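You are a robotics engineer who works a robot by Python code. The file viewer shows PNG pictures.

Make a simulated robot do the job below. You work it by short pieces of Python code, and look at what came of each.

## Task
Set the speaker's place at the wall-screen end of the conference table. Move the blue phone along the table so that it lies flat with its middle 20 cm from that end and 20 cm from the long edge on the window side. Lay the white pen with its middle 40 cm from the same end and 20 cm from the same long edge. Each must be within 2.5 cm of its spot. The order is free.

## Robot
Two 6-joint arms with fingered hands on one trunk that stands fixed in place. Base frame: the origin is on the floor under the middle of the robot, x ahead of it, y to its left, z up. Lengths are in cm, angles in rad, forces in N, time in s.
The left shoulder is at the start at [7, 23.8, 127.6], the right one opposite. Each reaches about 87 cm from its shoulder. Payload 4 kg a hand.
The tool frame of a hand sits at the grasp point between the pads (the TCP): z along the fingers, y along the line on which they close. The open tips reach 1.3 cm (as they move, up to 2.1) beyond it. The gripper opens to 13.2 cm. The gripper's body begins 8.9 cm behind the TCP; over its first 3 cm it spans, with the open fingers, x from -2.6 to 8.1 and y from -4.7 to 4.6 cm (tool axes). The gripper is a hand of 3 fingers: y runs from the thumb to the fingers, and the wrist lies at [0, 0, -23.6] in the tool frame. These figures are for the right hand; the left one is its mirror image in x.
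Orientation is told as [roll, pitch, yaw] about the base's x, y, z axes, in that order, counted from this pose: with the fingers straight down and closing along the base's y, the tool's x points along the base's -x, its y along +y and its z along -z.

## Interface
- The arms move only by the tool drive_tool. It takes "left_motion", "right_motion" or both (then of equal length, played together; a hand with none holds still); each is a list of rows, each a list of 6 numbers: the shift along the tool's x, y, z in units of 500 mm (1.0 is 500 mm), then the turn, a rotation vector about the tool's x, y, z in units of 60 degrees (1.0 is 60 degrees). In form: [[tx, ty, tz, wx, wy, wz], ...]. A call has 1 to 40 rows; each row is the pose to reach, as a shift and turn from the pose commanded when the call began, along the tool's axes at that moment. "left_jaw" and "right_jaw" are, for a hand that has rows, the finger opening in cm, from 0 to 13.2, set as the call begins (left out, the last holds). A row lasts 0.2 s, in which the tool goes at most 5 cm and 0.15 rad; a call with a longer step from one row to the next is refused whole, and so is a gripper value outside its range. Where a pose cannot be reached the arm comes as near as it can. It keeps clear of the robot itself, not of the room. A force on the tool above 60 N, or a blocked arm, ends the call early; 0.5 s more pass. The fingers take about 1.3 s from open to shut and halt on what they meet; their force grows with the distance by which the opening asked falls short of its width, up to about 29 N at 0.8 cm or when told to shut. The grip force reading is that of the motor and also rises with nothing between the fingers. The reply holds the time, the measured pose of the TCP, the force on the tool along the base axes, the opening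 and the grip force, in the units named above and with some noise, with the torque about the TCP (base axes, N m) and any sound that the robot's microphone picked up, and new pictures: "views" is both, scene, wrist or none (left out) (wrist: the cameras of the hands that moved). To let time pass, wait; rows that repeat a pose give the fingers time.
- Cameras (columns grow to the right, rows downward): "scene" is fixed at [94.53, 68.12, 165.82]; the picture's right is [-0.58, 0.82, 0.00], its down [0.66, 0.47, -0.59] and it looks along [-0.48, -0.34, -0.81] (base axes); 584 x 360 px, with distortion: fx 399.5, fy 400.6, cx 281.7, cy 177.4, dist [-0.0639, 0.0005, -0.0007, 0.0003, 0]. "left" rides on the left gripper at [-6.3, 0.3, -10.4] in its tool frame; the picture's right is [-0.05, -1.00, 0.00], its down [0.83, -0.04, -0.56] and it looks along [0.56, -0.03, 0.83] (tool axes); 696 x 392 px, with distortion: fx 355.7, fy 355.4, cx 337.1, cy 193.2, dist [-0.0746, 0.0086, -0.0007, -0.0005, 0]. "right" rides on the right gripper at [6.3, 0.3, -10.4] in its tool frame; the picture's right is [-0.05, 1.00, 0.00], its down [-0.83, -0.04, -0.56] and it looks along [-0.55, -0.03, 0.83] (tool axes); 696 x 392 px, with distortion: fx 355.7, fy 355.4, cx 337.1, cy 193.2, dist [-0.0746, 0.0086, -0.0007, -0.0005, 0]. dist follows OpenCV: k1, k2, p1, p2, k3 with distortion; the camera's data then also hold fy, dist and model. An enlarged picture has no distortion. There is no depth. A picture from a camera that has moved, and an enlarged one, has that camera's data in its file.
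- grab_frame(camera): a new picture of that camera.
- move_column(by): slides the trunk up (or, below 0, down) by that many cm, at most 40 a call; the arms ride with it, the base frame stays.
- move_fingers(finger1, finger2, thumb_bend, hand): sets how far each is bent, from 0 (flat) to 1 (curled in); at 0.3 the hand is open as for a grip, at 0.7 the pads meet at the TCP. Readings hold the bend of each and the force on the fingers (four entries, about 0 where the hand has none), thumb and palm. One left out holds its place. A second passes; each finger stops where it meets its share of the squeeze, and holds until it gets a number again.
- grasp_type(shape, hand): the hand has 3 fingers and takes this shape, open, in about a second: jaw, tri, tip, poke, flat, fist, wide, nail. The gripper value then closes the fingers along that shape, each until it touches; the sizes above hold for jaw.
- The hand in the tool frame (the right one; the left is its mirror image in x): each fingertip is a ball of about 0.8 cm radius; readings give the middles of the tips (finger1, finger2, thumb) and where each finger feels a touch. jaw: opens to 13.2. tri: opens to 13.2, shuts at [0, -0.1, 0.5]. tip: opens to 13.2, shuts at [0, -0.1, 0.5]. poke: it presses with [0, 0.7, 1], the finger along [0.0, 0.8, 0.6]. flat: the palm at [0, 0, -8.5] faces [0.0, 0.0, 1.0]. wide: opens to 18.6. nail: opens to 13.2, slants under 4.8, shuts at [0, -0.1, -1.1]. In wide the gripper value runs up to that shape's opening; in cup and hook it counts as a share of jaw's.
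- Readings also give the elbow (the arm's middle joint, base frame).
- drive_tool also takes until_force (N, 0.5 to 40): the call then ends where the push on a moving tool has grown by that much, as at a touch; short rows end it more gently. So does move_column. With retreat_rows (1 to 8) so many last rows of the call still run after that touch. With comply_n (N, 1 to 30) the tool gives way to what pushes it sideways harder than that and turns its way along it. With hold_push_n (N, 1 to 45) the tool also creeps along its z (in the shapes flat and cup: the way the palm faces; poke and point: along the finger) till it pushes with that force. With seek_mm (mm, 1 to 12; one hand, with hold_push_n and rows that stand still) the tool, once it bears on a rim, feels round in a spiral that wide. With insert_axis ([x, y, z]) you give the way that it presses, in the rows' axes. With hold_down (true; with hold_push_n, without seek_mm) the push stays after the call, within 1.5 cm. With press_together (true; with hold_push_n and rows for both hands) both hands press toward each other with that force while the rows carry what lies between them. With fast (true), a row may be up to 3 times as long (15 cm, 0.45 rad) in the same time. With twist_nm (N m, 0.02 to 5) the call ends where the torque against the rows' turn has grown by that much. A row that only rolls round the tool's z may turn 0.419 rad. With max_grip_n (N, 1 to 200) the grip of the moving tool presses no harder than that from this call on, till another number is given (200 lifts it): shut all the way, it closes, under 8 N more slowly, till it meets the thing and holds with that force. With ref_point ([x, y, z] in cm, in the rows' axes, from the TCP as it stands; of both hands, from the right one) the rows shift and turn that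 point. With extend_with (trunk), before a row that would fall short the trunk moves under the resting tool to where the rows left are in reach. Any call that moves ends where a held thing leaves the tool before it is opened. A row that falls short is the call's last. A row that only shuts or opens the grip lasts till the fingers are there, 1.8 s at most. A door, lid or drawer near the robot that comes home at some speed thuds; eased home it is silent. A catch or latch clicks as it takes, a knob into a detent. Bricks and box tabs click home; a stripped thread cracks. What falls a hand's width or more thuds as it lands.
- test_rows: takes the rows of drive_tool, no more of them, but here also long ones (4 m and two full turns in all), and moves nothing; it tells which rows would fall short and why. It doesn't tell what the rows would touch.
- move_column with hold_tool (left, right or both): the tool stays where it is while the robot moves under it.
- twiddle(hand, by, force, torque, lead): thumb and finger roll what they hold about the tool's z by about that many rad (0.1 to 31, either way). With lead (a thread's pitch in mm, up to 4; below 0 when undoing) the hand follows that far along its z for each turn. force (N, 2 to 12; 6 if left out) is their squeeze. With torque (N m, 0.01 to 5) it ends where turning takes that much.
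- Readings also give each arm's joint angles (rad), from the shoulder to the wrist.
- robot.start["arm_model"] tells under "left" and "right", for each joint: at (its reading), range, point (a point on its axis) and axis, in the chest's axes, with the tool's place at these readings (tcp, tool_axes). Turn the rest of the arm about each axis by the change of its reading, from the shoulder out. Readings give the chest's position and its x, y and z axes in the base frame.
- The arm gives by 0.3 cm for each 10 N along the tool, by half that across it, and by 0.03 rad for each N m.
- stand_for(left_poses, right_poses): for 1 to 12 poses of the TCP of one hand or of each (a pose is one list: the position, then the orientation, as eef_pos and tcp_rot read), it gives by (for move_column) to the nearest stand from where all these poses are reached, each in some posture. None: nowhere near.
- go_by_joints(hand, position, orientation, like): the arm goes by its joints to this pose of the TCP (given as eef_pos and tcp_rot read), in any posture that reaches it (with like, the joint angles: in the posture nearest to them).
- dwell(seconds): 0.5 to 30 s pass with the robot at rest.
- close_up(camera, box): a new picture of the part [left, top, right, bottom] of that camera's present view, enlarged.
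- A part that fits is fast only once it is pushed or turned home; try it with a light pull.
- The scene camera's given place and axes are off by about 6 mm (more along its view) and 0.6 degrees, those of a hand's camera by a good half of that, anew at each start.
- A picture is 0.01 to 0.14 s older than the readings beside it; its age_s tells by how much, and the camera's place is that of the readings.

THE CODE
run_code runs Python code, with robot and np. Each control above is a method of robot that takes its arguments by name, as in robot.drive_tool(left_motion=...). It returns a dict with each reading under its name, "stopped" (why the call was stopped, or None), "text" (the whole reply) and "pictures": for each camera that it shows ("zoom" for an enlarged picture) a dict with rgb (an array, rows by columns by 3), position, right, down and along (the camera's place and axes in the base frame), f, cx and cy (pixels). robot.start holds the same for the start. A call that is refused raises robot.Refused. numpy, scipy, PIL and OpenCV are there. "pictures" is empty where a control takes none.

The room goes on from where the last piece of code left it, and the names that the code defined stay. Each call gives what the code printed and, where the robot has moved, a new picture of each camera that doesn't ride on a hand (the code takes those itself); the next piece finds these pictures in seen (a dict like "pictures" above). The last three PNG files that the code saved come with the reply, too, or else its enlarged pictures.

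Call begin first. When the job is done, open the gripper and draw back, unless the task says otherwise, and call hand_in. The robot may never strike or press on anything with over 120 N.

Request:
begin()

```text
The code runs in /workdir/runs/start0.
t: 0.0
left_eef_pos: [37.74, 41.94, 96.25]
left_tcp_rot: [-0.003, -0.001, 0.002]
left_wrist_force: [-0.1, 0.1, 0.1]
left_wrist_torque: [0.0, 0.03, 0.0]
left_gripper_width: 13.18
left_gripper_force: 0.1
left_shape: jaw
left_bend: [0.3, 0.3, 0.3]
left_finger forces: [0.1, 0.1, 0.0, 0.1, 0.1, 0.1]
left_fingertips: [[-1.17, 7.31, 0.57], [1.19, 7.44, 0.49], [0.0, -7.5, 0.38]]
left_joint angles: [-0.206, 1.508, 0.0, 2.117, 1.408, -1.428, 2.122]
left_elbow: [9.4, 55.83, 125.18]
right_eef_pos: [41.0, -36.2, 90.11]
right_tcp_rot: [0.001, -0.002, 0.001]
right_wrist_force: [0.0, 0.2, -0.2]
right_wrist_torque: [-0.02, -0.01, 0.04]
right_gripper_width: 13.21
right_gripper_force: 0.1
right_shape: jaw
right_bend: [0.3, 0.3, 0.3]
right_finger forces: [0.1, 0.0, 0.0, 0.0, 0.1, 0.1]
right_fingertips: [[1.18, 7.45, 0.51], [-1.13, 7.44, 0.54], [0.01, -7.54, 0.41]]
right_joint angles: [0.08, 0.651, 0.0, 2.035, 0.731, -2.009, -1.267]
right_elbow: [11.98, -42.93, 102.28]
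trunk travel left (down, up): [-72.1, 21.9]
chest position: [0.14, -0.09, 127.54]
chest axes: [[1.0, 0.0, -0.0017], [0.0, 1.0, -0.0004], [0.0017, 0.0004, 1.0]]
at 0 s; pictures: scene
```

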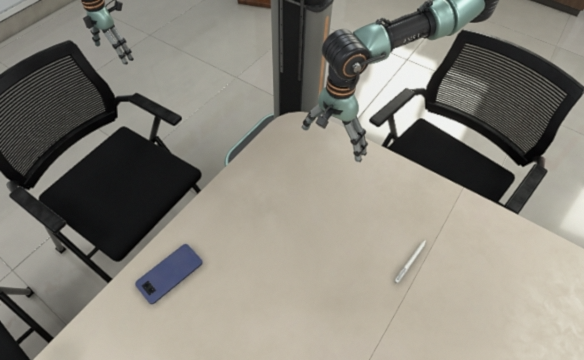

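```python
import numpy as np, cv2
from PIL import Image
print(robot.start.keys())
for k,v in robot.start.items():
    if k not in ('pictures',): print(k, v)
def save(p,name,s=1):
    im=Image.fromarray(p['rgb'])
    if s!=1: im=im.resize((int(im.width*s),int(im.height*s)),Image.LANCZOS)
    im.save(name)
P={}
for c in ['scene','left','right']:
    r=robot.grab_frame(camera=c)
    p=r['pictures'][c]; P[c]=p
    print(c,{k:v for k,v in p.items() if k!='rgb'})
    save(p,c+'.png',2)
```

```text
dict_keys(['stopped', 'text', 't', 'left_eef_pos', 'left_tcp_rot', 'left_wrist_force', 'left_wrist_torque', 'left_gripper_width', 'left_gripper_force', 'left_shape', 'left_bend', 'left_finger forces', 'left_fingertips', 'left_joint angles', 'left_elbow', 'right_eef_pos', 'right_tcp_rot', 'right_wrist_force', 'right_wrist_torque', 'right_gripper_width', 'right_gripper_force', 'right_shape', 'right_bend', 'right_finger forces', 'right_fingertips', 'right_joint angles', 'right_elbow', 'trunk travel left (down, up)', 'chest position', 'chest axes', 'pictures', 'arm_model'])
stopped None
text t: 0.0
left_eef_pos: [37.74, 41.94, 96.25]
left_tcp_rot: [-0.003, -0.001, 0.002]
left_wrist_force: [-0.1, 0.1, 0.1]
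left_wrist_torque: [0.0, 0.03, 0.0]
left_gripper_width: 13.18
left_gripper_force: 0.1
left_shape: jaw
left_bend: [0.3, 0.3, 0.3]
left_finger forces: [0.1, 0.1, 0.0, 0.1, 0.1, 0.1]
left_fingertips: [[-1.17, 7.31, 0.57], [1.19, 7.44, 0.49], [0.0, -7.5, 0.38]]
left_joint angles: [-0.206, 1.508, 0.0, 2.117, 1.408, -1.428, 2.122]
left_elbow: [9.4, 55.83, 125.18]
right_eef_pos: [41.0, -36.2, 90.11]
right_tcp_rot: [0.001, -0.002, 0.001]
right_wrist_force: [0.0, 0.2, -0.2]
right_wrist_torque: [-0.02, -0.01, 0.04]
right_gripper_width: 13.21
right_gripper_force: 0.1
right_shape: jaw
right_bend: [0.3, 0.3, 0.3]
right_finger forces: [0.1, 0.0, 0.0, 0.0, 0.1, 0.1]
right_fingertips: [[1.18, 7.45, 0.51], [-1.13, 7.44, 0.54], [0.01, -7.54, 0.41]]
right_joint angles: [0.08, 0.651, 0.0, 2.035, 0.731, -2.009, -1.267]
right_elbow: [11.98, -42.93, 102.28]
trunk travel left (down, up): [-72.1, 21.9]
chest position: [0.14, -0.09, 127.54]
chest axes: [[1.0, 0.0, -0.0017], [0.0, 1.0, -0.0004], [0.0017, 0.0004, 1.0]]
t 0.0
left_eef_pos [37.74, 41.94, 96.25]
left_tcp_rot [-0.003, -0.001, 0.002]
left_wrist_force [-0.1, 0.1, 0.1]
left_wrist_torque [0.0, 0.03, 0.0]
left_gripper_width 13.18
left_gripper_force 0.1
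left_shape jaw
left_bend [0.3, 0.3, 0.3]
left_finger forces [0.1, 0.1, 0.0, 0.1, 0.1, 0.1]
left_fingertips [[-1.17, 7.31, 0.57], [1.19, 7.44, 0.49], [0.0, -7.5, 0.38]]
left_joint angles [-0.206, 1.508, 0.0, 2.117, 1.408, -1.428, 2.122]
left_elbow [9.4, 55.83, 125.18]
right_eef_pos [41.0, -36.2, 90.11]
right_tcp_rot [0.001, -0.002, 0.001]
right_wrist_force [0.0, 0.2, -0.2]
right_wrist_torque [-0.02, -0.01, 0.04]
right_gripper_width 13.21
right_gripper_force 0.1
right_shape jaw
right_bend [0.3, 0.3, 0.3]
right_finger forces [0.1, 0.0, 0.0, 0.0, 0.1, 0.1]
right_fingertips [[1.18, 7.45, 0.51], [-1.13, 7.44, 0.54], [0.01, -7.54, 0.41]]
right_joint angles [0.08, 0.651, 0.0, 2.035, 0.731, -2.009, -1.267]
right_elbow [11.98, -42.93, 102.28]
trunk travel left (down, up) [-72.1, 21.9]
chest position [0.14, -0.09, 127.54]
chest axes [[1.0, 0.0, -0.0017], [0.0, 1.0, -0.0004], [0.0017, 0.0004, 1.0]]
arm_model {'left': {'at': [-0.20543, 1.50744, 0.0, 2.11796, 1.409, -1.42768, 2.12232], 'range': [[-1.15192, 2.96706], [-0.40143, 2.56563], [0.0, 0.0], [0.03491, 2.51327], [-2.86234, 2.86234], [-2.00713, 2.00713], [-3.00197, 3.00197]], 'point': [[6.78, 16.74, 0.06], [6.78, 23.72, 0.06], [6.66, 33.31, -0.53], [9.3, 55.71, -2.51], [19.31, 53.02, -4.41], [37.39, 41.88, -7.43], [37.4, 41.88, -12.93]], 'axis': [[0.0, -1.0, -0.0004], [0.9793, 0.0001, -0.2023], [0.0, 0.0, 0.0], [-0.2019, -0.0628, -0.9774], [-0.843, 0.5191, 0.1408], [-0.5245, -0.8514, -0.0017], [-0.0025, -0.0004, 1.0]], 'slides': [False, False, False, False, False, False, False], 'tcp': [37.45, 41.89, -31.06], 'tool_axes': [[-1.0, 0.0006, -0.0025], [0.0006, 1.0, 0.0004], [0.0025, 0.0004, -1.0]]}, 'right': {'at': [0.08098, 0.65101, 0.0, 2.03505, 0.73217, -2.0087, -1.26659], 'range': [[-1.15192, 2.96706], [-0.40143, 2.56563], [0.0,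 0.0], [0.03491, 2.51327], [-2.86234, 2.86234], [-2.00713, 2.00713], [-3.00197, 3.00197]], 'point': [[6.78, -16.84, 0.05], [6.78, -23.82, 0.05], [7.41, -29.64, -7.58], [11.87, -43.23, -25.13], [22.08, -42.11, -22.81], [40.56, -36.3, -13.61], [40.59, -36.29, -19.11]], 'axis': [[0.0, -1.0, -0.0004], [-0.9966, 0.0, -0.0826], [0.0, 0.0, 0.0], [-0.0501, -0.7957, 0.6036], [0.8617, 0.2712, 0.4289], [0.3003, -0.9538, -0.0003], [0.0051, 0.0019, -1.0]], 'slides': [False, False, False, False, False, False, False], 'tcp': [40.69, -36.25, -37.24], 'tool_axes': [[-1.0, -0.0008, -0.0051], [-0.0008, 1.0, 0.0019], [0.0051, 0.0019, -1.0]]}}
scene {'position': array([ 94.53,  68.12, 165.82]), 'right': array([-0.5788,  0.8155,  0.    ]), 'down': array([ 0.6569,  0.4662, -0.5926]), 'along': array([-0.4833, -0.343 , -0.8055]), 'f': 399.5, 'cx': 281.7, 'cy': 177.4, 'fy': 400.6, 'dist': array([-0.0639,  0.0005, -0.0007,  0.0003,  0.    ]), 'model': 'radial', 'age_s': 0.049}
left {'position': array([ 43.94,  42.44, 106.55]), 'right': array([ 0.0517, -0.9987, -0.0013]), 'down': array([-0.8304, -0.0437,  0.5554]), 'along': array([-0.5547, -0.0276, -0.8316]), 'f': 355.7, 'cx': 337.1, 'cy': 193.2, 'fy': 355.4, 'dist': array([-0.0746,  0.0086, -0.0007, -0.0005,  0.    ]), 'model': 'radial', 'age_s': 0.019}
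right {'position': array([ 34.55, -35.89, 100.49]), 'right': array([4.980e-02, 9.988e-01, 4.000e-04]), 'down': array([ 0.8296, -0.0417,  0.5567]), 'along': array([ 0.5561, -0.0273, -0.8307]), 'f': 355.7, 'cx': 337.1, 'cy': 193.2, 'fy': 355.4, 'dist': array([-0.0746,  0.0086, -0.0007, -0.0005,  0.    ]), 'model': 'radial', 'age_s': 0.039}
at 0 s; pictures: scene.png, left.png, right.png
```

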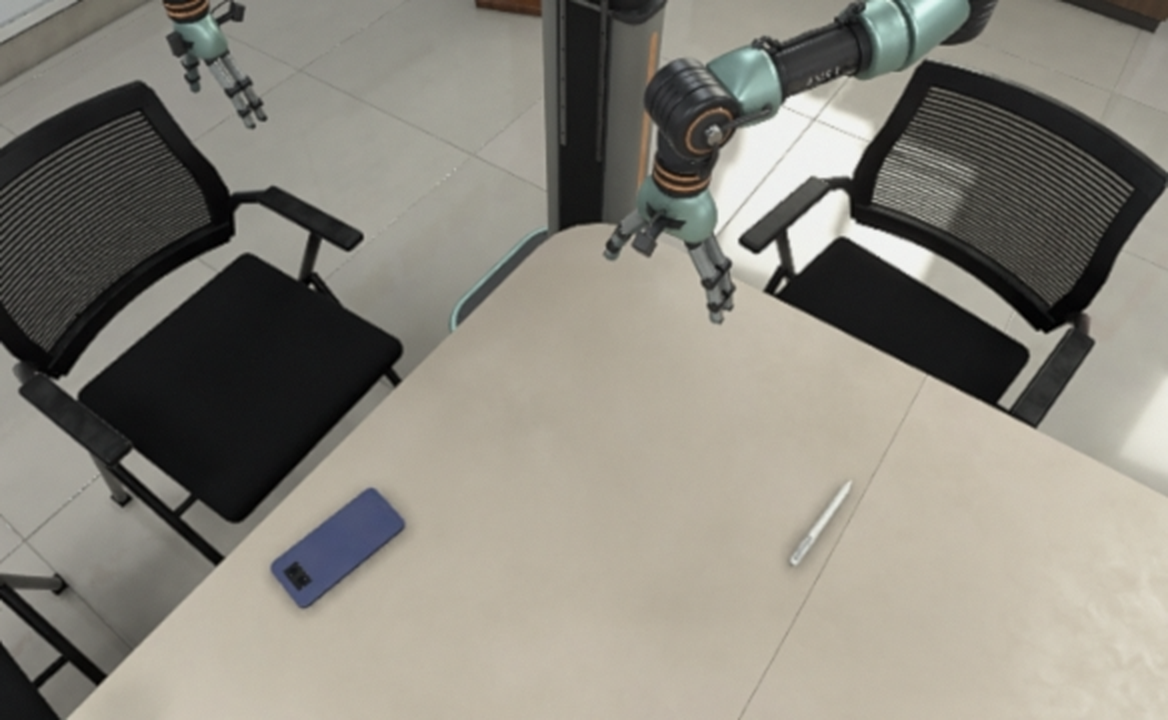

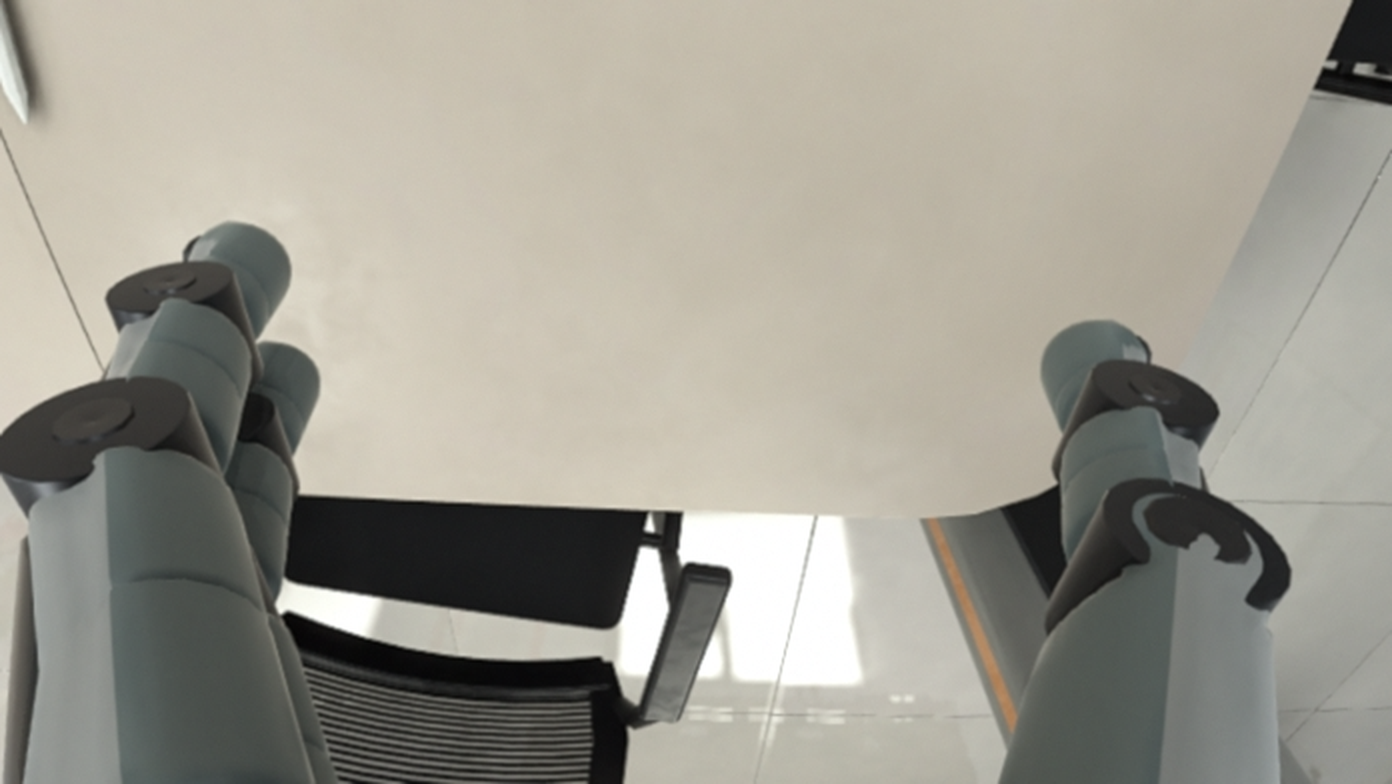

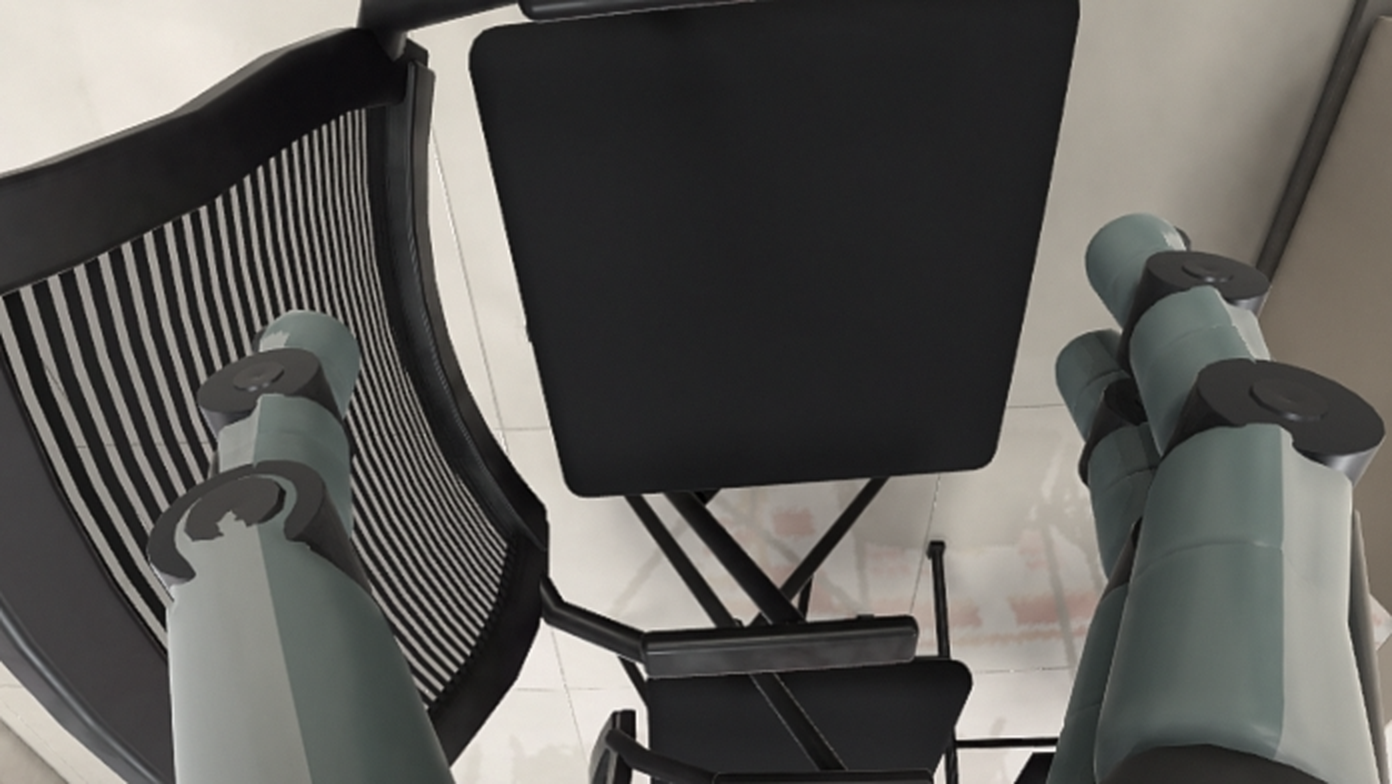

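```python
from scipy.spatial.transform import Rotation as Rot
def ray(p,u,v):
    K=np.array([[p['f'],0,p['cx']],[0,p.get('fy',p['f']),p['cy']],[0,0,1.]])
    d=p.get('dist',None)
    if d is None: d=np.zeros(5)
    x,y=cv2.undistortPoints(np.array([[[u,v]]],float),K,np.array(d,float))[0,0]
    r=x*np.array(p['right'])+y*np.array(p['down'])+np.array(p['along'])
    return np.array(p['position'],float), r/np.linalg.norm(r)
def onz(p,u,v,z):
    o,r=ray(p,u,v); return o+r*(z-o[2])/r[2]
def proj(p,X):
    K=np.array([[p['f'],0,p['cx']],[0,p.get('fy',p['f']),p['cy']],[0,0,1.]])
    d=p.get('dist',None)
    if d is None: d=np.zeros(5)
    X=np.atleast_2d(X)-np.array(p['position'])
    C=np.c_[X@p['right'],X@p['down'],X@p['along']]
    return cv2.projectPoints(C,np.zeros(3),np.zeros(3),K,np.array(d,float))[0][:,0]
def tri(obs):
    A=np.zeros((3,3));b=np.zeros(3)
    rs=[ray(*o) for o in obs]
    for o,r in rs:
        M=np.eye(3)-np.outer(r,r);A+=M;b+=M@o
    X=np.linalg.solve(A,b)
    return X,[np.linalg.norm(np.cross(X-o,r)) for o,r in rs]
print(tri([(P['scene'],425.5,240),(P['left'],13,61)]))
for z in (72,75,78):
    print(z)
    for n,uv in dict(pen1=(425.5,240),pen2=(396,283),ph1=(186,243),ph2=(203,262),ph3=(151,305),ph4=(134,284),e1=(382,146),e2=(583,249),s1=(463,187),s2=(370,359),l1=(227,166),l2=(34,359)).items():
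        print(n,onz(P['scene'],*uv,z).round(1))
    for n,uv in dict(pen=(13,61),e1=(150,247),e2=(460,258),l1=(675,0),l2=(600,172)).items():
        print('L',n,onz(P['left'],*uv,z).round(1))
```

```text
(array([35.81062601, 70.75587606, 75.98436459]), [np.float64(0.20253925259225816), np.float64(0.2025392525922456)])
72
pen1 [33.  70.9 72. ]
pen2 [48.2 69.8 72. ]
ph1 [70.1 20.1 72. ]
ph2 [71.5 27.3 72. ]
ph3 [87.1 24.6 72. ]
ph4 [85.9 17.3 72. ]
e1 [10.4 46.6 72. ]
e2 [ 11.  107.6  72. ]
s1 [10.6 73.1 72. ]
s2 [67.6 72.9 72. ]
l1 [44.2 12.4 72. ]
l2 [112.  12.  72.]
L pen [35.  74.3 72. ]
L e1 [10.9 65.8 72. ]
L e2 [11.3 24.2 72. ]
L l1 [43.8 11.4 72. ]
L l2 [25.5 10.7 72. ]
75
pen1 [34.9 70.9 75. ]
pen2 [49.7 69.7 75. ]
ph1 [70.8 21.6 75. ]
ph2 [72.2 28.6 75. ]
ph3 [87.4 25.9 75. ]
ph4 [86.2 18.9 75. ]
e1 [13.  47.3 75. ]
e2 [ 13.7 106.3  75. ]
s1 [13.3 72.9 75. ]
s2 [68.4 72.8 75. ]
l1 [45.9 14.2 75. ]
l2 [111.5  13.8  75. ]
L pen [35.7 71.5 75. ]
L e1 [13.8 63.7 75. ]
L e2 [14.1 25.8 75. ]
L l1 [43.8 14.1 75. ]
L l2 [27.1 13.5 75. ]
78
pen1 [36.9 70.8 78. ]
pen2 [51.2 69.7 78. ]
ph1 [71.6 23.1 78. ]
ph2 [72.9 29.9 78. ]
ph3 [87.6 27.3 78. ]
ph4 [86.5 20.6 78. ]
e1 [15.7 48.  78. ]
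e2 [ 16.3 105.1  78. ]
s1 [16.  72.8 78. ]
s2 [69.3 72.6 78. ]
l1 [47.5 16.  78. ]
l2 [110.9  15.6  78. ]
L pen [36.5 68.7 78. ]
L e1 [16.7 61.7 78. ]
L e2 [16.9 27.4 78. ]
L l1 [43.8 16.8 78. ]
L l2 [28.7 16.2 78. ]
at 0 s; pictures: none, as the robot has not moved
```

```python
R0=np.diag([-1.,1,-1])
S=dict(robot.start)
def upd(r):
    for k,v in r.items():
        if k not in('pictures','text'): S[k]=v
    return r
def Rof(rpy): return Rot.from_euler('xyz',rpy).as_matrix()@R0
def rpyof(R): return Rot.from_matrix(R@R0.T).as_euler('xyz')
def pose(h): return np.array(S[h+'_eef_pos'],float),Rof(S[h+'_tcp_rot'])
def rows_to(h,pos=None,rpy=None,step=3.0,astep=0.12,R=None,start=None,n=None):
    p0,Ra=pose(h) if start is None else start
    p1=p0 if pos is None else np.array(pos,float)
    Rb=R if R is not None else (Ra if rpy is None else Rof(rpy))
    d=Ra.T@(p1-p0); w=Rot.from_matrix(Ra.T@Rb).as_rotvec()
    if n is None: n=int(max(1,np.ceil(np.linalg.norm(d)/step),np.ceil(np.linalg.norm(w)/astep)))
    return [list(np.r_[d*i/n/50,w*i/n/(np.pi/3)]) for i in range(1,n+1)]
def brief(h,r=None):
    print(h,'t',S['t'],'pos',S[h+'_eef_pos'],'rot',S[h+'_tcp_rot'],'F',S[h+'_wrist_force'],'w',S[h+'_gripper_width'],'gf',S[h+'_gripper_force'],'stopped',S.get('stopped'))
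def go(h,pos=None,rpy=None,step=3.0,astep=0.12,R=None,jaw=None,hold=0,**kw):
    rows=rows_to(h,pos,rpy,step,astep,R)
    rows+= [rows[-1]]*hold
    a={h+'_motion':rows}
    if jaw is not None: a[h+'_jaw']=jaw
    r=upd(robot.drive_tool(**a,**kw)); brief(h)
    extra=[l for l in r['text'].split('\n') if not l.startswith(('left_','right_','t:','trunk','chest'))]
    if extra: print(extra)
    return r
def test(h,pos=None,rpy=None,R=None,start=None):
    r=robot.test_rows(**{h+'_motion':rows_to(h,pos,rpy,R=R,step=4.5,astep=.14,start=start)})
    print(r['text']); return r
def grab(c):
    r=robot.grab_frame(camera=c); return r['pictures'][c]
r=upd(robot.move_column(by=18)); print(r['text'])
test('right',[48,-30,118],[0,-1.0,0])
test('left',[45,42,118],[0,-1.9,0])
```

```text
t: 2.7
left_eef_pos: [37.75, 42.0, 114.24]
left_tcp_rot: [-0.003, 0.001, 0.002]
left_wrist_force: [0.1, 0.7, -0.8]
left_wrist_torque: [0.04, -0.01, 0.0]
left_gripper_width: 13.18
left_gripper_force: 0.0
left_shape: jaw
left_bend: [0.3, 0.3, 0.3]
left_finger forces: [0.1, 0.1, 0.1, 0.0, 0.1, 0.0]
left_fingertips: [[-1.17, 7.31, 0.57], [1.19, 7.44, 0.49], [0.0, -7.5, 0.38]]
left_joint angles: [-0.206, 1.51, 0.0, 2.115, 1.412, -1.428, 2.121]
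left_elbow: [9.35, 55.94, 142.91]
right_eef_pos: [41.01, -36.23, 108.19]
right_tcp_rot: [0.001, 0.0, 0.003]
right_wrist_force: [0.5, -0.1, -0.5]
right_wrist_torque: [-0.01, 0.0, -0.02]
right_gripper_width: 13.21
right_gripper_force: 0.0
right_shape: jaw
right_bend: [0.3, 0.3, 0.3]
right_finger forces: [0.1, 0.1, 0.0, 0.1, 0.0, 0.0]
right_fingertips: [[1.18, 7.45, 0.51], [-1.13, 7.44, 0.54], [0.01, -7.54, 0.41]]
right_joint angles: [0.082, 0.649, 0.0, 2.033, 0.731, -2.011, -1.269]
right_elbow: [11.93, -42.89, 120.35]
trunk travel left (down, up): [-90.1, 3.9]
chest position: [0.27, 0.09, 145.44]
chest axes: [[1.0, 0.0, -0.0019], [0.0, 1.0, -0.0004], [0.0019, 0.0004, 1.0]]
every row is in reach
right fingertips at the last pose, as now bent (base frame): [[47.7, -22.6, 116.8], [49.0, -22.6, 118.8], [48.2, -37.5, 117.8]]
left hand would fall short: row 1, 2, 3, 4, 5, 6, 7, 8, 9, 10, 11, 12, 13, 14 (row 1: the arm can't take that pose from this posture; short by 0.5 cm and 0.122 rad; another posture of the arm reaches the last pose; with extend_with the robot looks for a place from which the rows are in reach)
left fingertips at the last pose, as now bent (base frame): [[45.0, 49.3, 119.5], [45.7, 49.3, 117.2], [45.2, 34.4, 118.3]]
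at 3 s; pictures: scene
```

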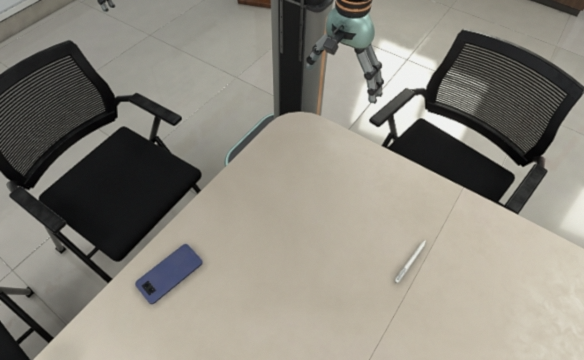

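```python
P['scene0']=grab('scene')
go('right',[52,-32,124],[0,-0.95,0])
def flip(p): return np.ascontiguousarray(p['rgb'][::-1,::-1])
ims=[flip(grab('right'))]
test('right',[52,-25,124],[0,-.95,1.0]); test('right',[48,-45,124],[0,-.95,-1.1])
Image.fromarray(ims[0]).resize((1392,784),Image.LANCZOS).save('a.png')
```

```text
right t 5.6 pos [51.91, -31.95, 124.23] rot [0.002, -0.952, -0.008] F [0.3, -0.5, 0.1] w 13.21 gf 0.0 stopped None
["right joints allow a turn about the tool's z of: [3.84, -2.094]"]
right hand would fall short: row 4, 6, 7, 8 (row 4: the arm can't take that pose from this posture; short by 0.5 cm and 0.105 rad; another posture of the arm reaches the last pose; with extend_with the robot looks for a place from which the rows are in reach)
right fingertips at the last pose, as now bent (base frame): [[45.5, -21.4, 122.6], [46.3, -20.2, 124.5], [58.4, -28.8, 123.6]]
every row is in reach
right fingertips at the last pose, as now bent (base frame): [[54.4, -41.4, 122.6], [55.1, -42.7, 124.5], [41.5, -48.8, 123.6]]
at 6 s; pictures: scene, a.png
```

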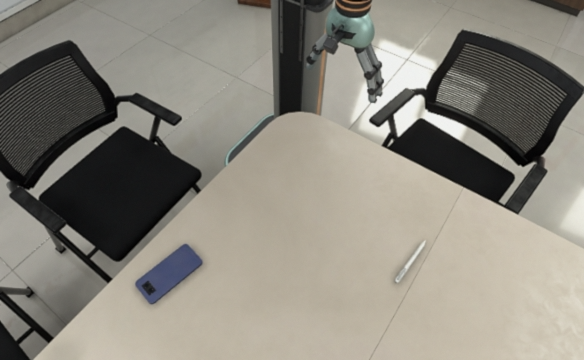

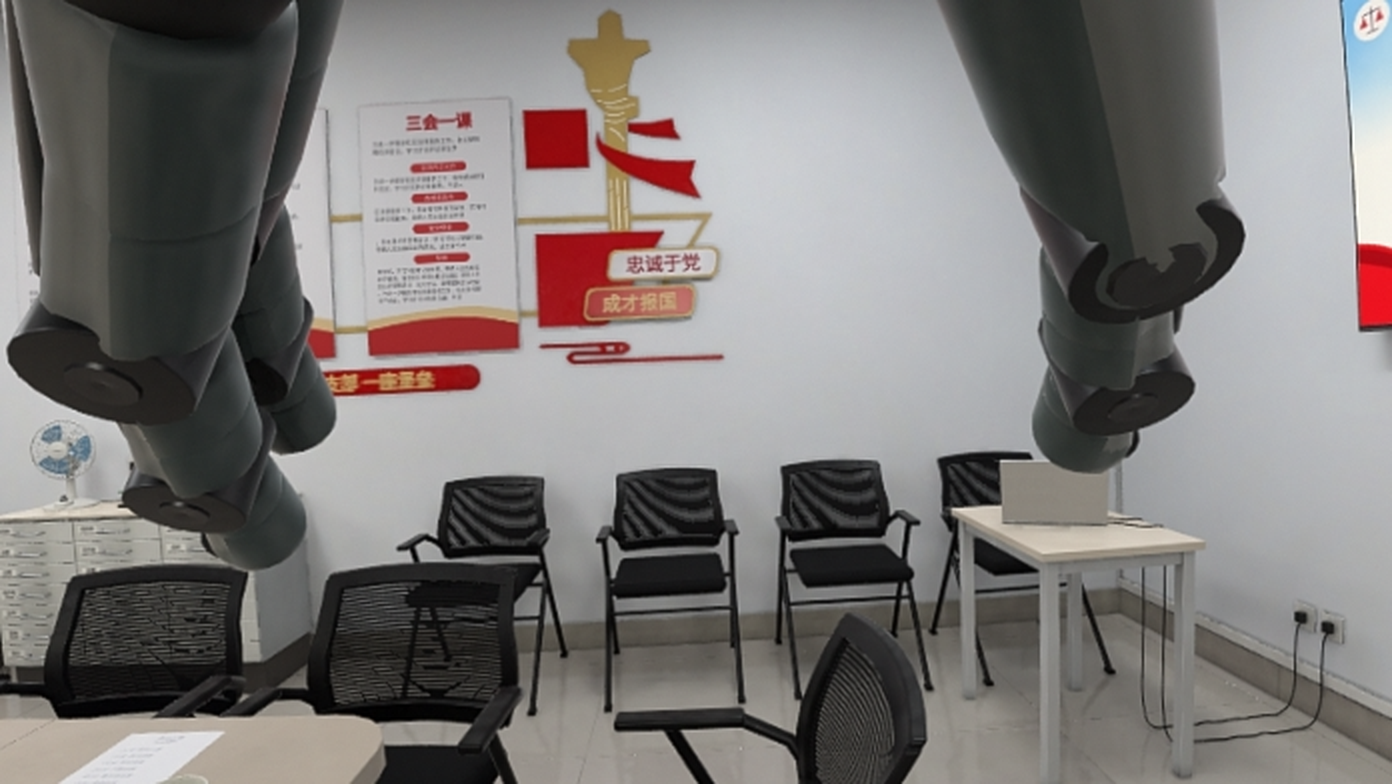

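```python
P['r_fwd']=grab('right')
go('right',[46,-45,124],[0,-0.95,-1.1])
a=flip(grab('right'))
Image.fromarray(a).resize((1392,784),Image.LANCZOS).save('a.png')
test('right',[25,-55,124],[0,-.95,-2.3])
test('left',[37.7,48,124],[0,0.85,-0.9])
test('left',[30,52,124],[0,0.85,-0.5])
```

```text
right t 8.1 pos [45.93, -44.95, 123.89] rot [0.001, -0.945, -1.099] F [0.3, 0.1, 0.3] w 13.22 gf 0.0 stopped None
["right joints allow a turn about the tool's z of: [3.665, -2.094]"]
right hand would fall short: row 2, 3, 4, 5, 6, 7, 8, 9 (row 2: joint 5 at its end (1 is at the shoulder); short by 2.2 cm and 0.105 rad; another posture of the arm reaches the last pose; with extend_with the robot looks for a place from which the rows are in reach)
right fingertips at the last pose, as now bent (base frame): [[30.8, -59.9, 122.7], [29.9, -60.9, 124.7], [19.3, -50.5, 123.7]]
left hand would fall short: row 6, 7, 8, 9 (row 6: joint 2 at its end (1 is at the shoulder); short by 0.4 cm and 0.052 rad; no clear posture reaches the last pose from here; it does with the tool turned by [-0.209, -0.157, 0.0] rad about the base axes; with extend_with the robot looks for a place from which the rows are in reach)
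left fingertips at the last pose, as now bent (base frame): [[43.6, 52.1, 122.8], [42.6, 53.4, 124.6], [31.5, 43.5, 123.8]]
every row is in reach
left fingertips at the last pose, as now bent (base frame): [[33.8, 58.2, 122.8], [32.4, 59.0, 124.6], [26.0, 45.5, 123.8]]
at 8 s; pictures: scene, a.png
```

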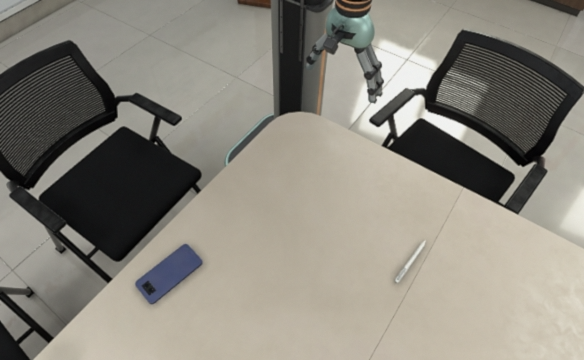

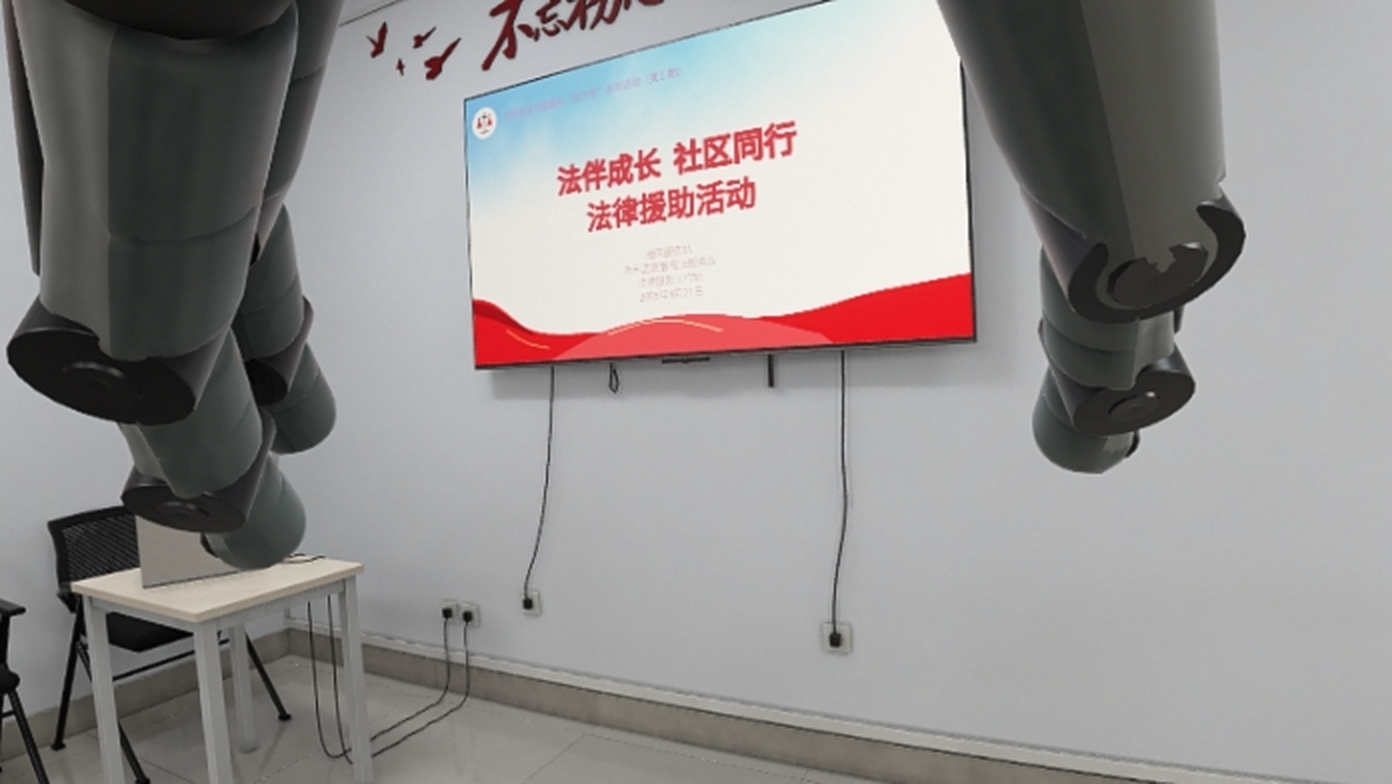

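```python
go('right',[45,-36,115],[0,-0.2,-0.2])
go('left',[32,52,122],[0,0.8,-0.5])
a=flip(grab('left'))
Image.fromarray(a).resize((1392,784),Image.LANCZOS).save('a.png')
```

```text
right t 10.6 pos [45.01, -36.17, 114.67] rot [-0.006, -0.202, -0.194] F [0.0, 0.1, 0.0] w 13.22 gf 0.0 stopped None
["right joints allow a turn about the tool's z of: [4.014, -1.92]"]
left t 12.9 pos [32.06, 51.93, 122.25] rot [0.003, 0.798, -0.497] F [-0.5, 0.7, 0.2] w 13.18 gf 0.0 stopped None
["left joints allow a turn about the tool's z of: [4.363, -1.571]"]
at 13 s; pictures: scene, a.png
```

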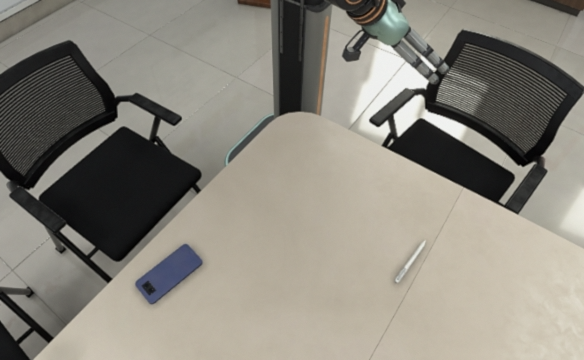

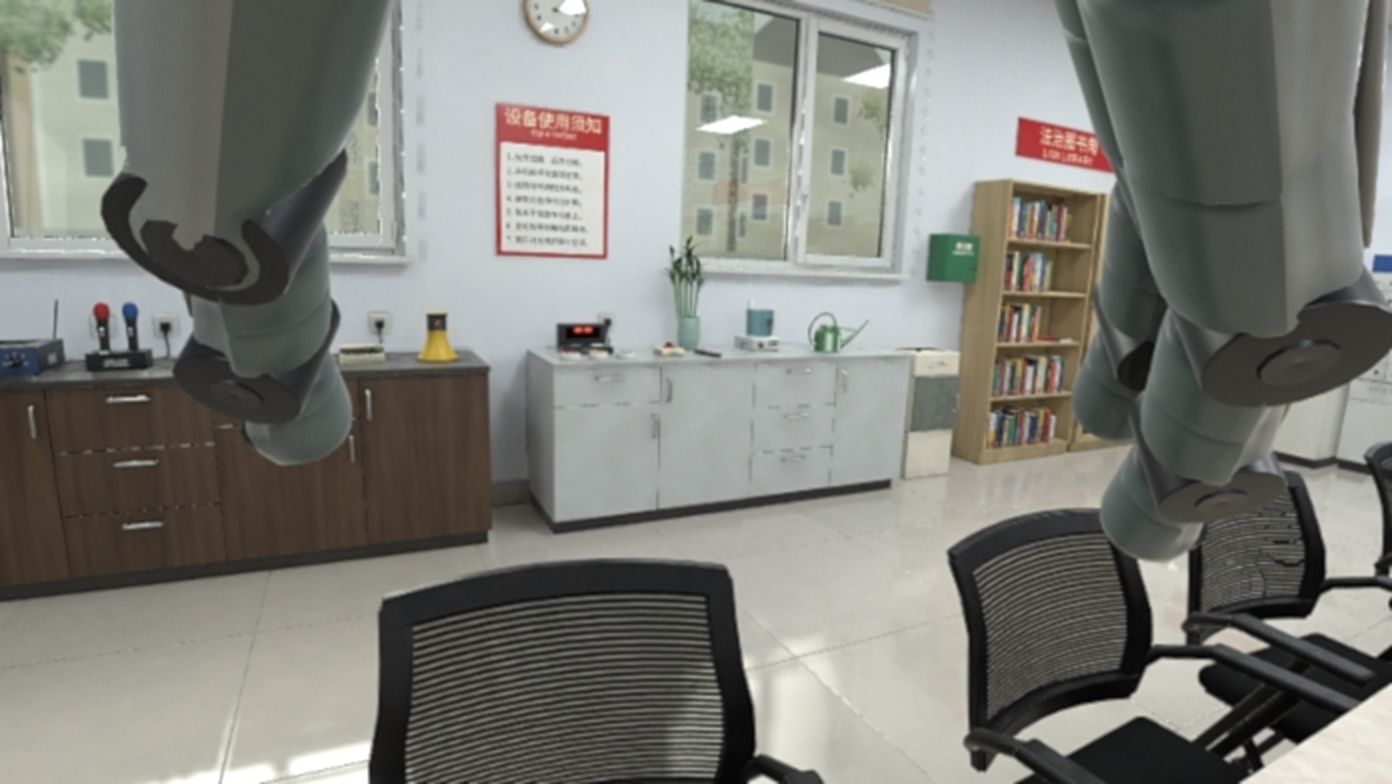

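```python
AM=robot.start['arm_model']
def fk(h,q):
    m=AM[h]; R=np.eye(3); t=np.zeros(3); pts=[]
    for i in range(7):
        p=np.array(m['point'][i]); a=np.array(m['axis'][i]); pts.append(R@p+t)
        if np.linalg.norm(a)<.5: continue
        Ri=Rot.from_rotvec(a/np.linalg.norm(a)*(q[i]-m['at'][i])).as_matrix()
        t=R@(p-Ri@p)+t; R=R@Ri
    return R@np.array(m['tcp'])+t, R@np.array(m['tool_axes']).T, np.array(pts)
from scipy.optimize import least_squares
def ik(h,pos,R,chestz=None,q0=None):
    c=np.array(S['chest position'],float)
    if chestz is not None: c[2]=chestz
    q0=np.array(S[h+'_joint angles'] if q0 is None else q0,float); idx=[0,1,3,4,5,6]
    rg=np.array(AM[h]['range'])[idx]
    def f(x):
        q=np.zeros(7);q[idx]=x; p,Rr,_=fk(h,q)
        return np.r_[p+c-pos,30*Rot.from_matrix(Rr@R.T).as_rotvec()]
    s=least_squares(f,np.clip(q0[idx],rg[:,0]+1e-3,rg[:,1]-1e-3),bounds=(rg[:,0],rg[:,1]))
    q=np.zeros(7);q[idx]=s.x
    return q,np.linalg.norm(s.fun),fk(h,q)[2][3]+c
print(fk('left',S['left_joint angles'])[0]+S['chest position'],S['left_eef_pos'])
go('left',[44,42,112],[0,0,0])
P['l1']=grab('left'); save(P['l1'],'a.png',2)
print(S['left_joint angles'])
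for cz in (105,112,120,127):
    for pos,rpy in [([76,24,76],[0,-.5,0]),([78,24,76],[0,-.7,0]),([60,28,76],[0,0,0]),([33.5,34,76],[0,0,0]),([33.5,54,76],[0,0,0]),([43,70,76],[0,0,0])]:
        q,e,el=ik('left',np.array(pos),Rof(rpy),cz); print(cz,pos,rpy,q.round(2),round(e,2),el.round(0))
```

```text
[ 31.99208669  51.83934834 122.42046558] [32.06, 51.93, 122.25]
left t 15.6 pos [43.83, 42.05, 111.88] rot [-0.001, 0.004, -0.008] F [0.1, -0.3, 0.3] w 13.18 gf 0.0 stopped None
["left joints allow a turn about the tool's z of: [4.887, -1.047]"]
[-0.728, 2.321, 0.0, 1.89, 2.039, -0.658, 1.948]
105 [76, 24, 76] [0, -0.5, 0] [-0.86  2.57  0.    1.68  1.39  0.19  2.76] 18.65 [ 29.  41. 120.]
105 [78, 24, 76] [0, -0.7, 0] [-0.9   2.57  0.    1.68  1.99  0.31  2.13] 18.29 [ 30.  41. 119.]
105 [60, 28, 76] [0, 0, 0] [-0.74  2.57  0.    1.76  2.76 -0.5   1.47] 12.49 [ 27.  41. 123.]
105 [33.5, 34, 76] [0, 0, 0] [-0.34  1.9   0.    2.39  1.53 -1.1   2.46] 0.0 [ 13.  54. 114.]
105 [33.5, 54, 76] [0, 0, 0] [-0.19  1.57  0.    1.74  1.55 -1.51  1.74] 6.09 [ 10.  56. 105.]
105 [43, 70, 76] [0, 0, 0] [-0.86  2.04  0.    0.98  2.42 -1.09  0.98] 0.0 [ 20.  52. 112.]
112 [76, 24, 76] [0, -0.5, 0] [-1.    2.57  0.    1.64  1.66  0.26  2.48] 19.83 [ 31.  41. 124.]
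112 [78, 24, 76] [0, -0.7, 0] [-1.04  2.57  0.    1.63  2.02  0.4   2.09] 19.7 [ 32.  41. 123.]
112 [60, 28, 76] [0, 0, 0] [-0.9   2.57  0.    1.73  2.86 -0.37  1.35] 13.26 [ 30.  41. 127.]
112 [33.5, 34, 76] [0, 0, 0] [-0.7   2.19  0.    2.32  1.39 -0.68  2.64] 0.0 [ 22.  50. 124.]
112 [33.5, 54, 76] [0, 0, 0] [-0.42  1.57  0.    1.73  1.51 -1.25  1.74] 4.44 [ 10.  56. 111.]
112 [43, 70, 76] [0, 0, 0] [-1.15  2.11  0.    0.9   2.69 -0.94  0.85] 0.08 [ 23.  51. 116.]
120 [76, 24, 76] [0, -0.5, 0] [-1.15  2.57  0.    1.57  1.77  0.35  2.35] 21.86 [ 33.  41. 128.]
120 [78, 24, 76] [0, -0.7, 0] [-1.15  2.57  0.    1.6   2.04  0.45  2.05] 22.02 [ 33.  41. 128.]
120 [60, 28, 76] [0, 0, 0] [-1.04  2.57  0.    1.73  2.86 -0.22  1.32] 14.98 [ 32.  41. 131.]
120 [33.5, 34, 76] [0, 0, 0] [-1.05  2.45  0.    2.16  1.11 -0.36  3.  ] 0.47 [ 30.  44. 130.]
120 [33.5, 54, 76] [0, 0, 0] [-0.65  1.57  0.    1.72  1.46 -0.95  1.76] 1.09 [ 10.  56. 118.]
120 [43, 70, 76] [0, 0, 0] [-1.15  2.04  0.    1.1   2.57 -0.69  0.95] 4.18 [ 22.  52. 123.]
127 [76, 24, 76] [0, -0.5, 0] [-1.15  2.57  0.    1.62  1.92  0.32  2.2 ] 24.69 [ 33.  41. 135.]
127 [78, 24, 76] [0, -0.7, 0] [-1.15  2.57  0.    1.64  2.13  0.42  1.96] 25.27 [ 33.  41. 135.]
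127 [60, 28, 76] [0, 0, 0] [-1.15  2.57  0.    1.71  2.86 -0.1   1.3 ] 17.36 [ 33.  41. 135.]
127 [33.5, 34, 76] [0, 0, 0] [-1.15  2.42  0.    2.07  1.05 -0.29  3.  ] 4.59 [ 30.  45. 134.]
127 [33.5, 54, 76] [0, 0, 0] [-0.38  1.09  0.    1.6   1.08 -1.21  1.59] 0.0 [  4.  52. 112.]
127 [43, 70, 76] [0, 0, 0] [ 0.78  0.8   0.    0.19  0.58 -1.2   0.72] 0.68 [ 25.  47. 113.]
at 16 s; pictures: scene, a.png
```

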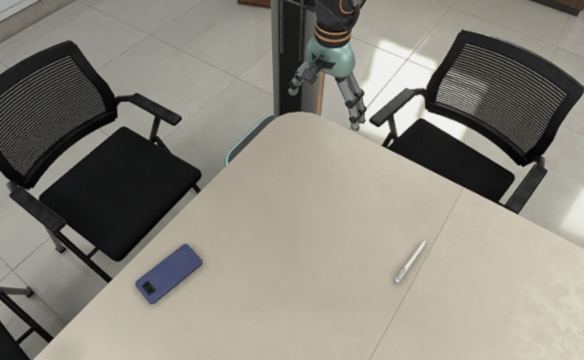

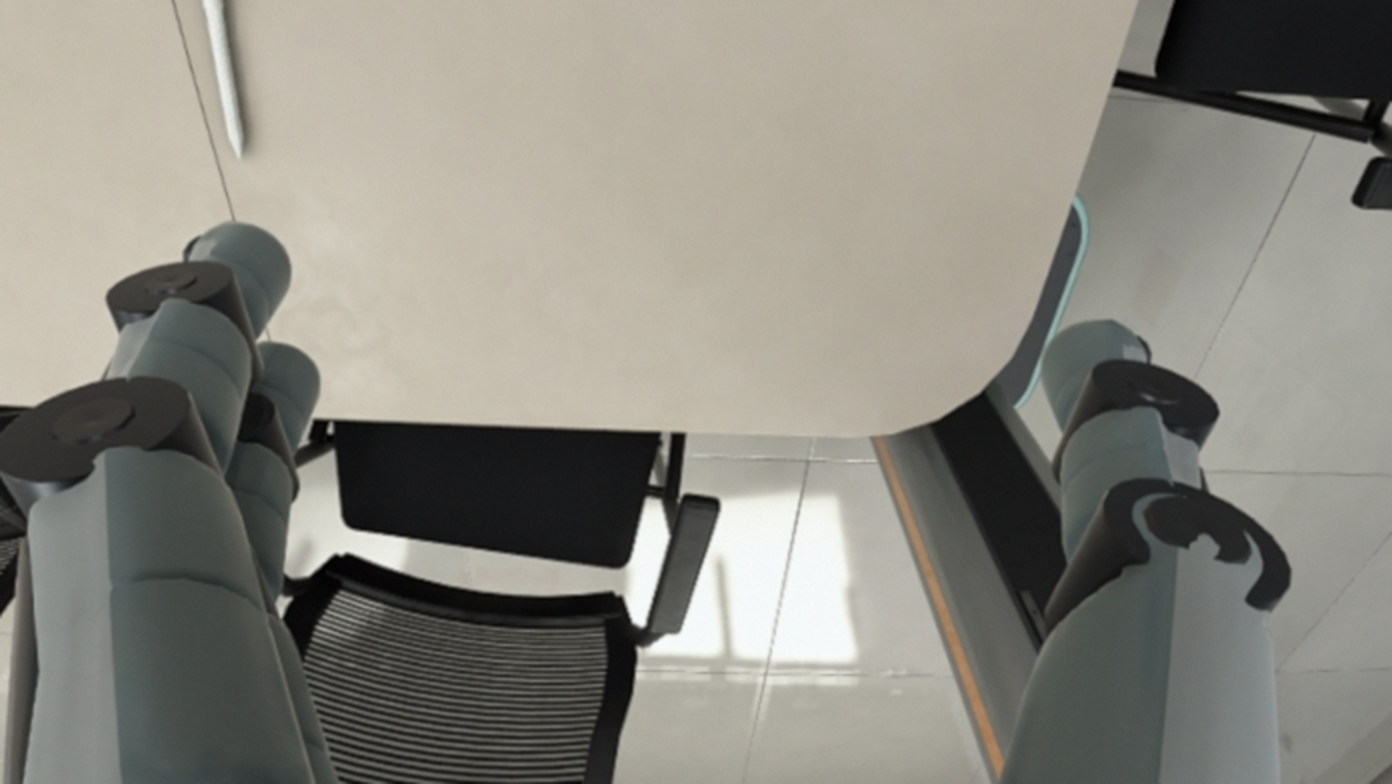

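```python
print(tri([(P['l1'],120,79),(P['left'],13,61)]))
print(tri([(P['l1'],120,79),(P['left'],13,61),(P['scene'],425.5,240)]))
def edge_pts(p,a,b,n=12,w=6):
    g=p['rgb'].astype(np.float32)
    a=np.array(a,float);b=np.array(b,float);d=(b-a)/np.linalg.norm(b-a);nn=np.array([-d[1],d[0]])
    out=[]
    ts=np.arange(-w,w+.01,.25)
    for s in np.linspace(0,1,n):
        c=a+(b-a)*s
        prof=0
        for k in(-2,-1,0,1,2):
            pts=c+d*k+ts[:,None]*nn
            prof=prof+cv2.remap(g,pts[None,:,0].astype(np.float32),pts[None,:,1].astype(np.float32),cv2.INTER_LINEAR)[0]
        gr=np.linalg.norm(prof[4:]-prof[:-4],axis=1); i=gr.argmax()
        out.append(c+ts[i+2]*nn)
    return np.array(out)
E={'l1_long':(P['l1'],(165,210),(425,218)),'l0_long':(P['left'],(155,247),(450,258)),'l1_end':(P['l1'],(567,3),(516,158)),'l0_end':(P['left'],(673,3),(602,168)),'s_long':(P['scene0'],(345,125),(580,248)),'s_end':(P['scene0'],(255,139),(40,354))}
for z in (74,75,76):
  print(z)
  for k,(p,a,b) in E.items():
    X=np.array([onz(p,*uv,z) for uv in edge_pts(p,a,b,6)]); print(k,X[:,:2].round(1).tolist())
def allik(h,pos,R,cz,n=14):
    rg=np.array(AM[h]['range']); out=[]
    rng=np.random.default_rng(0)
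    for i in range(n):
        q,e,el=ik(h,np.array(pos,float),R,cz,rng.uniform(rg[:,0],rg[:,1]))
        if e<.1 and not any(np.abs(q-o[0]).max()<.05 for o in out): out.append((q,el))
    return out
for cz in (110,120,130):
    for pos,rpy in [([76,24,76],[0,-.5,0]),([79,24,76],[0,-.7,0]),([60,28,76],[0,0,0]),([33.5,34,76],[0,0,0]),([33.5,54,76],[0,0,0]),([43,70,76],[0,0,0])]:
        print(cz,pos,rpy,[(q.round(2).tolist(),el.round(0).tolist()) for q,el in allik('left',pos,Rof(rpy),cz)])
```

```text
(array([36.0931929 , 70.21119093, 76.39924991]), [np.float64(0.010428511704440596), np.float64(0.010428511704452402)])
(array([35.83299942, 70.69555112, 75.91421613]), [np.float64(0.1746449481635972), np.float64(0.14027571736125022), np.float64(0.2800661877080178)])
74
l1_long [[13.0, 70.2], [13.0, 61.2], [13.0, 52.3], [13.0, 43.4], [13.1, 34.5], [13.1, 25.5]]
l0_long [[12.8, 63.8], [12.8, 56.3], [12.9, 48.9], [13.0, 41.5], [13.0, 34.1], [13.0, 26.5]]
l1_end [[47.6, 13.3], [43.8, 13.2], [39.8, 13.3], [35.5, 13.3], [30.7, 13.2], [25.5, 13.3]]
l0_end [[43.5, 13.2], [40.8, 13.1], [37.8, 13.2], [34.6, 13.2], [31.1, 13.2], [27.2, 13.1]]
s_long [[12.0, 33.6], [12.1, 50.2], [12.2, 65.5], [12.2, 79.8], [12.4, 93.3], [11.2, 106.3]]
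s_end [[32.1, 13.2], [52.1, 13.2], [69.3, 13.1], [84.4, 13.0], [97.9, 13.0], [110.2, 13.0]]
75
l1_long [[13.8, 69.6], [13.8, 60.8], [13.8, 52.1], [13.8, 43.4], [13.9, 34.7], [13.8, 25.8]]
l0_long [[13.8, 63.1], [13.8, 55.8], [13.9, 48.7], [13.9, 41.6], [14.0, 34.4], [13.9, 27.0]]
l1_end [[47.6, 13.9], [44.0, 13.9], [40.0, 13.9], [35.8, 13.9], [31.1, 13.9], [26.0, 13.9]]
l0_end [[43.5, 14.1], [40.9, 14.0], [38.0, 14.1], [34.9, 14.1], [31.5, 14.1], [27.7, 14.0]]
s_long [[12.9, 34.0], [13.0, 50.4], [13.1, 65.6], [13.1, 79.7], [13.3, 93.0], [12.1, 105.8]]
s_end [[32.7, 13.8], [52.5, 13.8], [69.5, 13.7], [84.5, 13.6], [97.8, 13.6], [110.0, 13.6]]
76
l1_long [[14.6, 69.0], [14.6, 60.4], [14.5, 51.9], [14.5, 43.4], [14.6, 34.8], [14.6, 26.2]]
l0_long [[14.7, 62.5], [14.7, 55.4], [14.8, 48.5], [14.9, 41.6], [14.9, 34.6], [14.9, 27.5]]
l1_end [[47.7, 14.5], [44.1, 14.5], [40.2, 14.5], [36.1, 14.5], [31.5, 14.5], [26.5, 14.5]]
l0_end [[43.5, 15.0], [41.0, 14.9], [38.2, 15.0], [35.2, 15.0], [31.9, 15.0], [28.2, 14.9]]
s_long [[13.8, 34.4], [13.9, 50.6], [14.0, 65.6], [14.0, 79.6], [14.2, 92.7], [13.0, 105.4]]
s_end [[33.4, 14.4], [53.0, 14.4], [69.8, 14.3], [84.6, 14.2], [97.8, 14.2], [109.8, 14.2]]
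110 [76, 24, 76] [0, -0.5, 0] [([0.86, 0.01, 0.0, 0.97, 0.01, -1.33, 1.57], [33.0, 24.0, 91.0])]
110 [79, 24, 76] [0, -0.7, 0] [([0.8, 0.01, 0.0, 0.99, 0.01, -1.09, 1.57], [32.0, 24.0, 90.0])]
110 [60, 28, 76] [0, 0, 0] []
110 [33.5, 34, 76] [0, 0, 0] [([-0.6, 2.11, 0.0, 2.35, -1.7, 0.79, -0.57], [19.0, 51.0, 122.0]), ([-0.16, 1.03, 0.0, 2.35, 1.06, -1.82, 2.24], [8.0, 51.0, 93.0]), ([-0.6, 2.11, 0.0, 2.35, 1.44, -0.79, 2.57], [19.0, 51.0, 122.0]), ([-0.16, 1.03, 0.0, 2.35, -2.08, 1.82, -0.9], [8.0, 51.0, 93.0])]
110 [33.5, 54, 76] [0, 0, 0] []
110 [43, 70, 76] [0, 0, 0] [([0.5, 1.05, 0.0, 0.93, -2.26, 1.7, -2.12], [17.0, 51.0, 98.0]), ([-1.07, 2.09, 0.0, 0.93, -0.53, 0.98, -2.25], [22.0, 51.0, 115.0]), ([0.5, 1.05, 0.0, 0.93, 0.88, -1.7, 1.02], [17.0, 51.0, 98.0])]
120 [76, 24, 76] [0, -0.5, 0] [([0.85, 0.01, 0.0, 0.67, 0.01, -1.02, 1.56], [33.0, 24.0, 101.0])]
120 [79, 24, 76] [0, -0.7, 0] [([0.82, 0.01, 0.0, 0.63, 0.01, -0.76, 1.56], [33.0, 24.0, 101.0])]
120 [60, 28, 76] [0, 0, 0] [([0.63, 0.09, 0.0, 1.14, 0.08, -1.77, 1.53], [29.0, 27.0, 96.0])]
120 [33.5, 34, 76] [0, 0, 0] [([-1.06, 2.47, 0.0, 2.17, -2.11, 0.36, -0.04], [30.0, 44.0, 130.0]), ([-0.26, 0.67, 0.0, 2.17, 0.67, -1.79, 1.94], [4.0, 44.0, 95.0]), ([-0.26, 0.67, 0.0, 2.17, -2.48, 1.79, -1.2], [4.0, 44.0, 95.0])]
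120 [33.5, 54, 76] [0, 0, 0] []
120 [43, 70, 76] [0, 0, 0] [([0.54, 0.91, 0.0, 0.67, -2.4, 1.48, -2.24], [20.0, 49.0, 105.0])]
130 [76, 24, 76] [0, -0.5, 0] []
130 [79, 24, 76] [0, -0.7, 0] []
130 [60, 28, 76] [0, 0, 0] [([0.66, 0.08, 0.0, 0.78, 0.06, -1.44, 1.51], [29.0, 26.0, 107.0])]
130 [33.5, 34, 76] [0, 0, 0] [([-0.28, 0.44, 0.0, 1.91, 0.42, -1.6, 1.71], [2.0, 37.0, 101.0]), ([-0.28, 0.44, 0.0, 1.91, -2.72, 1.6, -1.43], [2.0, 37.0, 101.0])]
130 [33.5, 54, 76] [0, 0, 0] [([-0.31, 0.96, 0.0, 1.51, -2.16, 1.23, -1.62], [4.0, 50.0, 112.0]), ([-0.31, 0.96, 0.0, 1.51, 0.98, -1.23, 1.52], [4.0, 50.0, 112.0])]
130 [43, 70, 76] [0, 0, 0] []
at 16 s; pictures: none, as the robot has not moved
```

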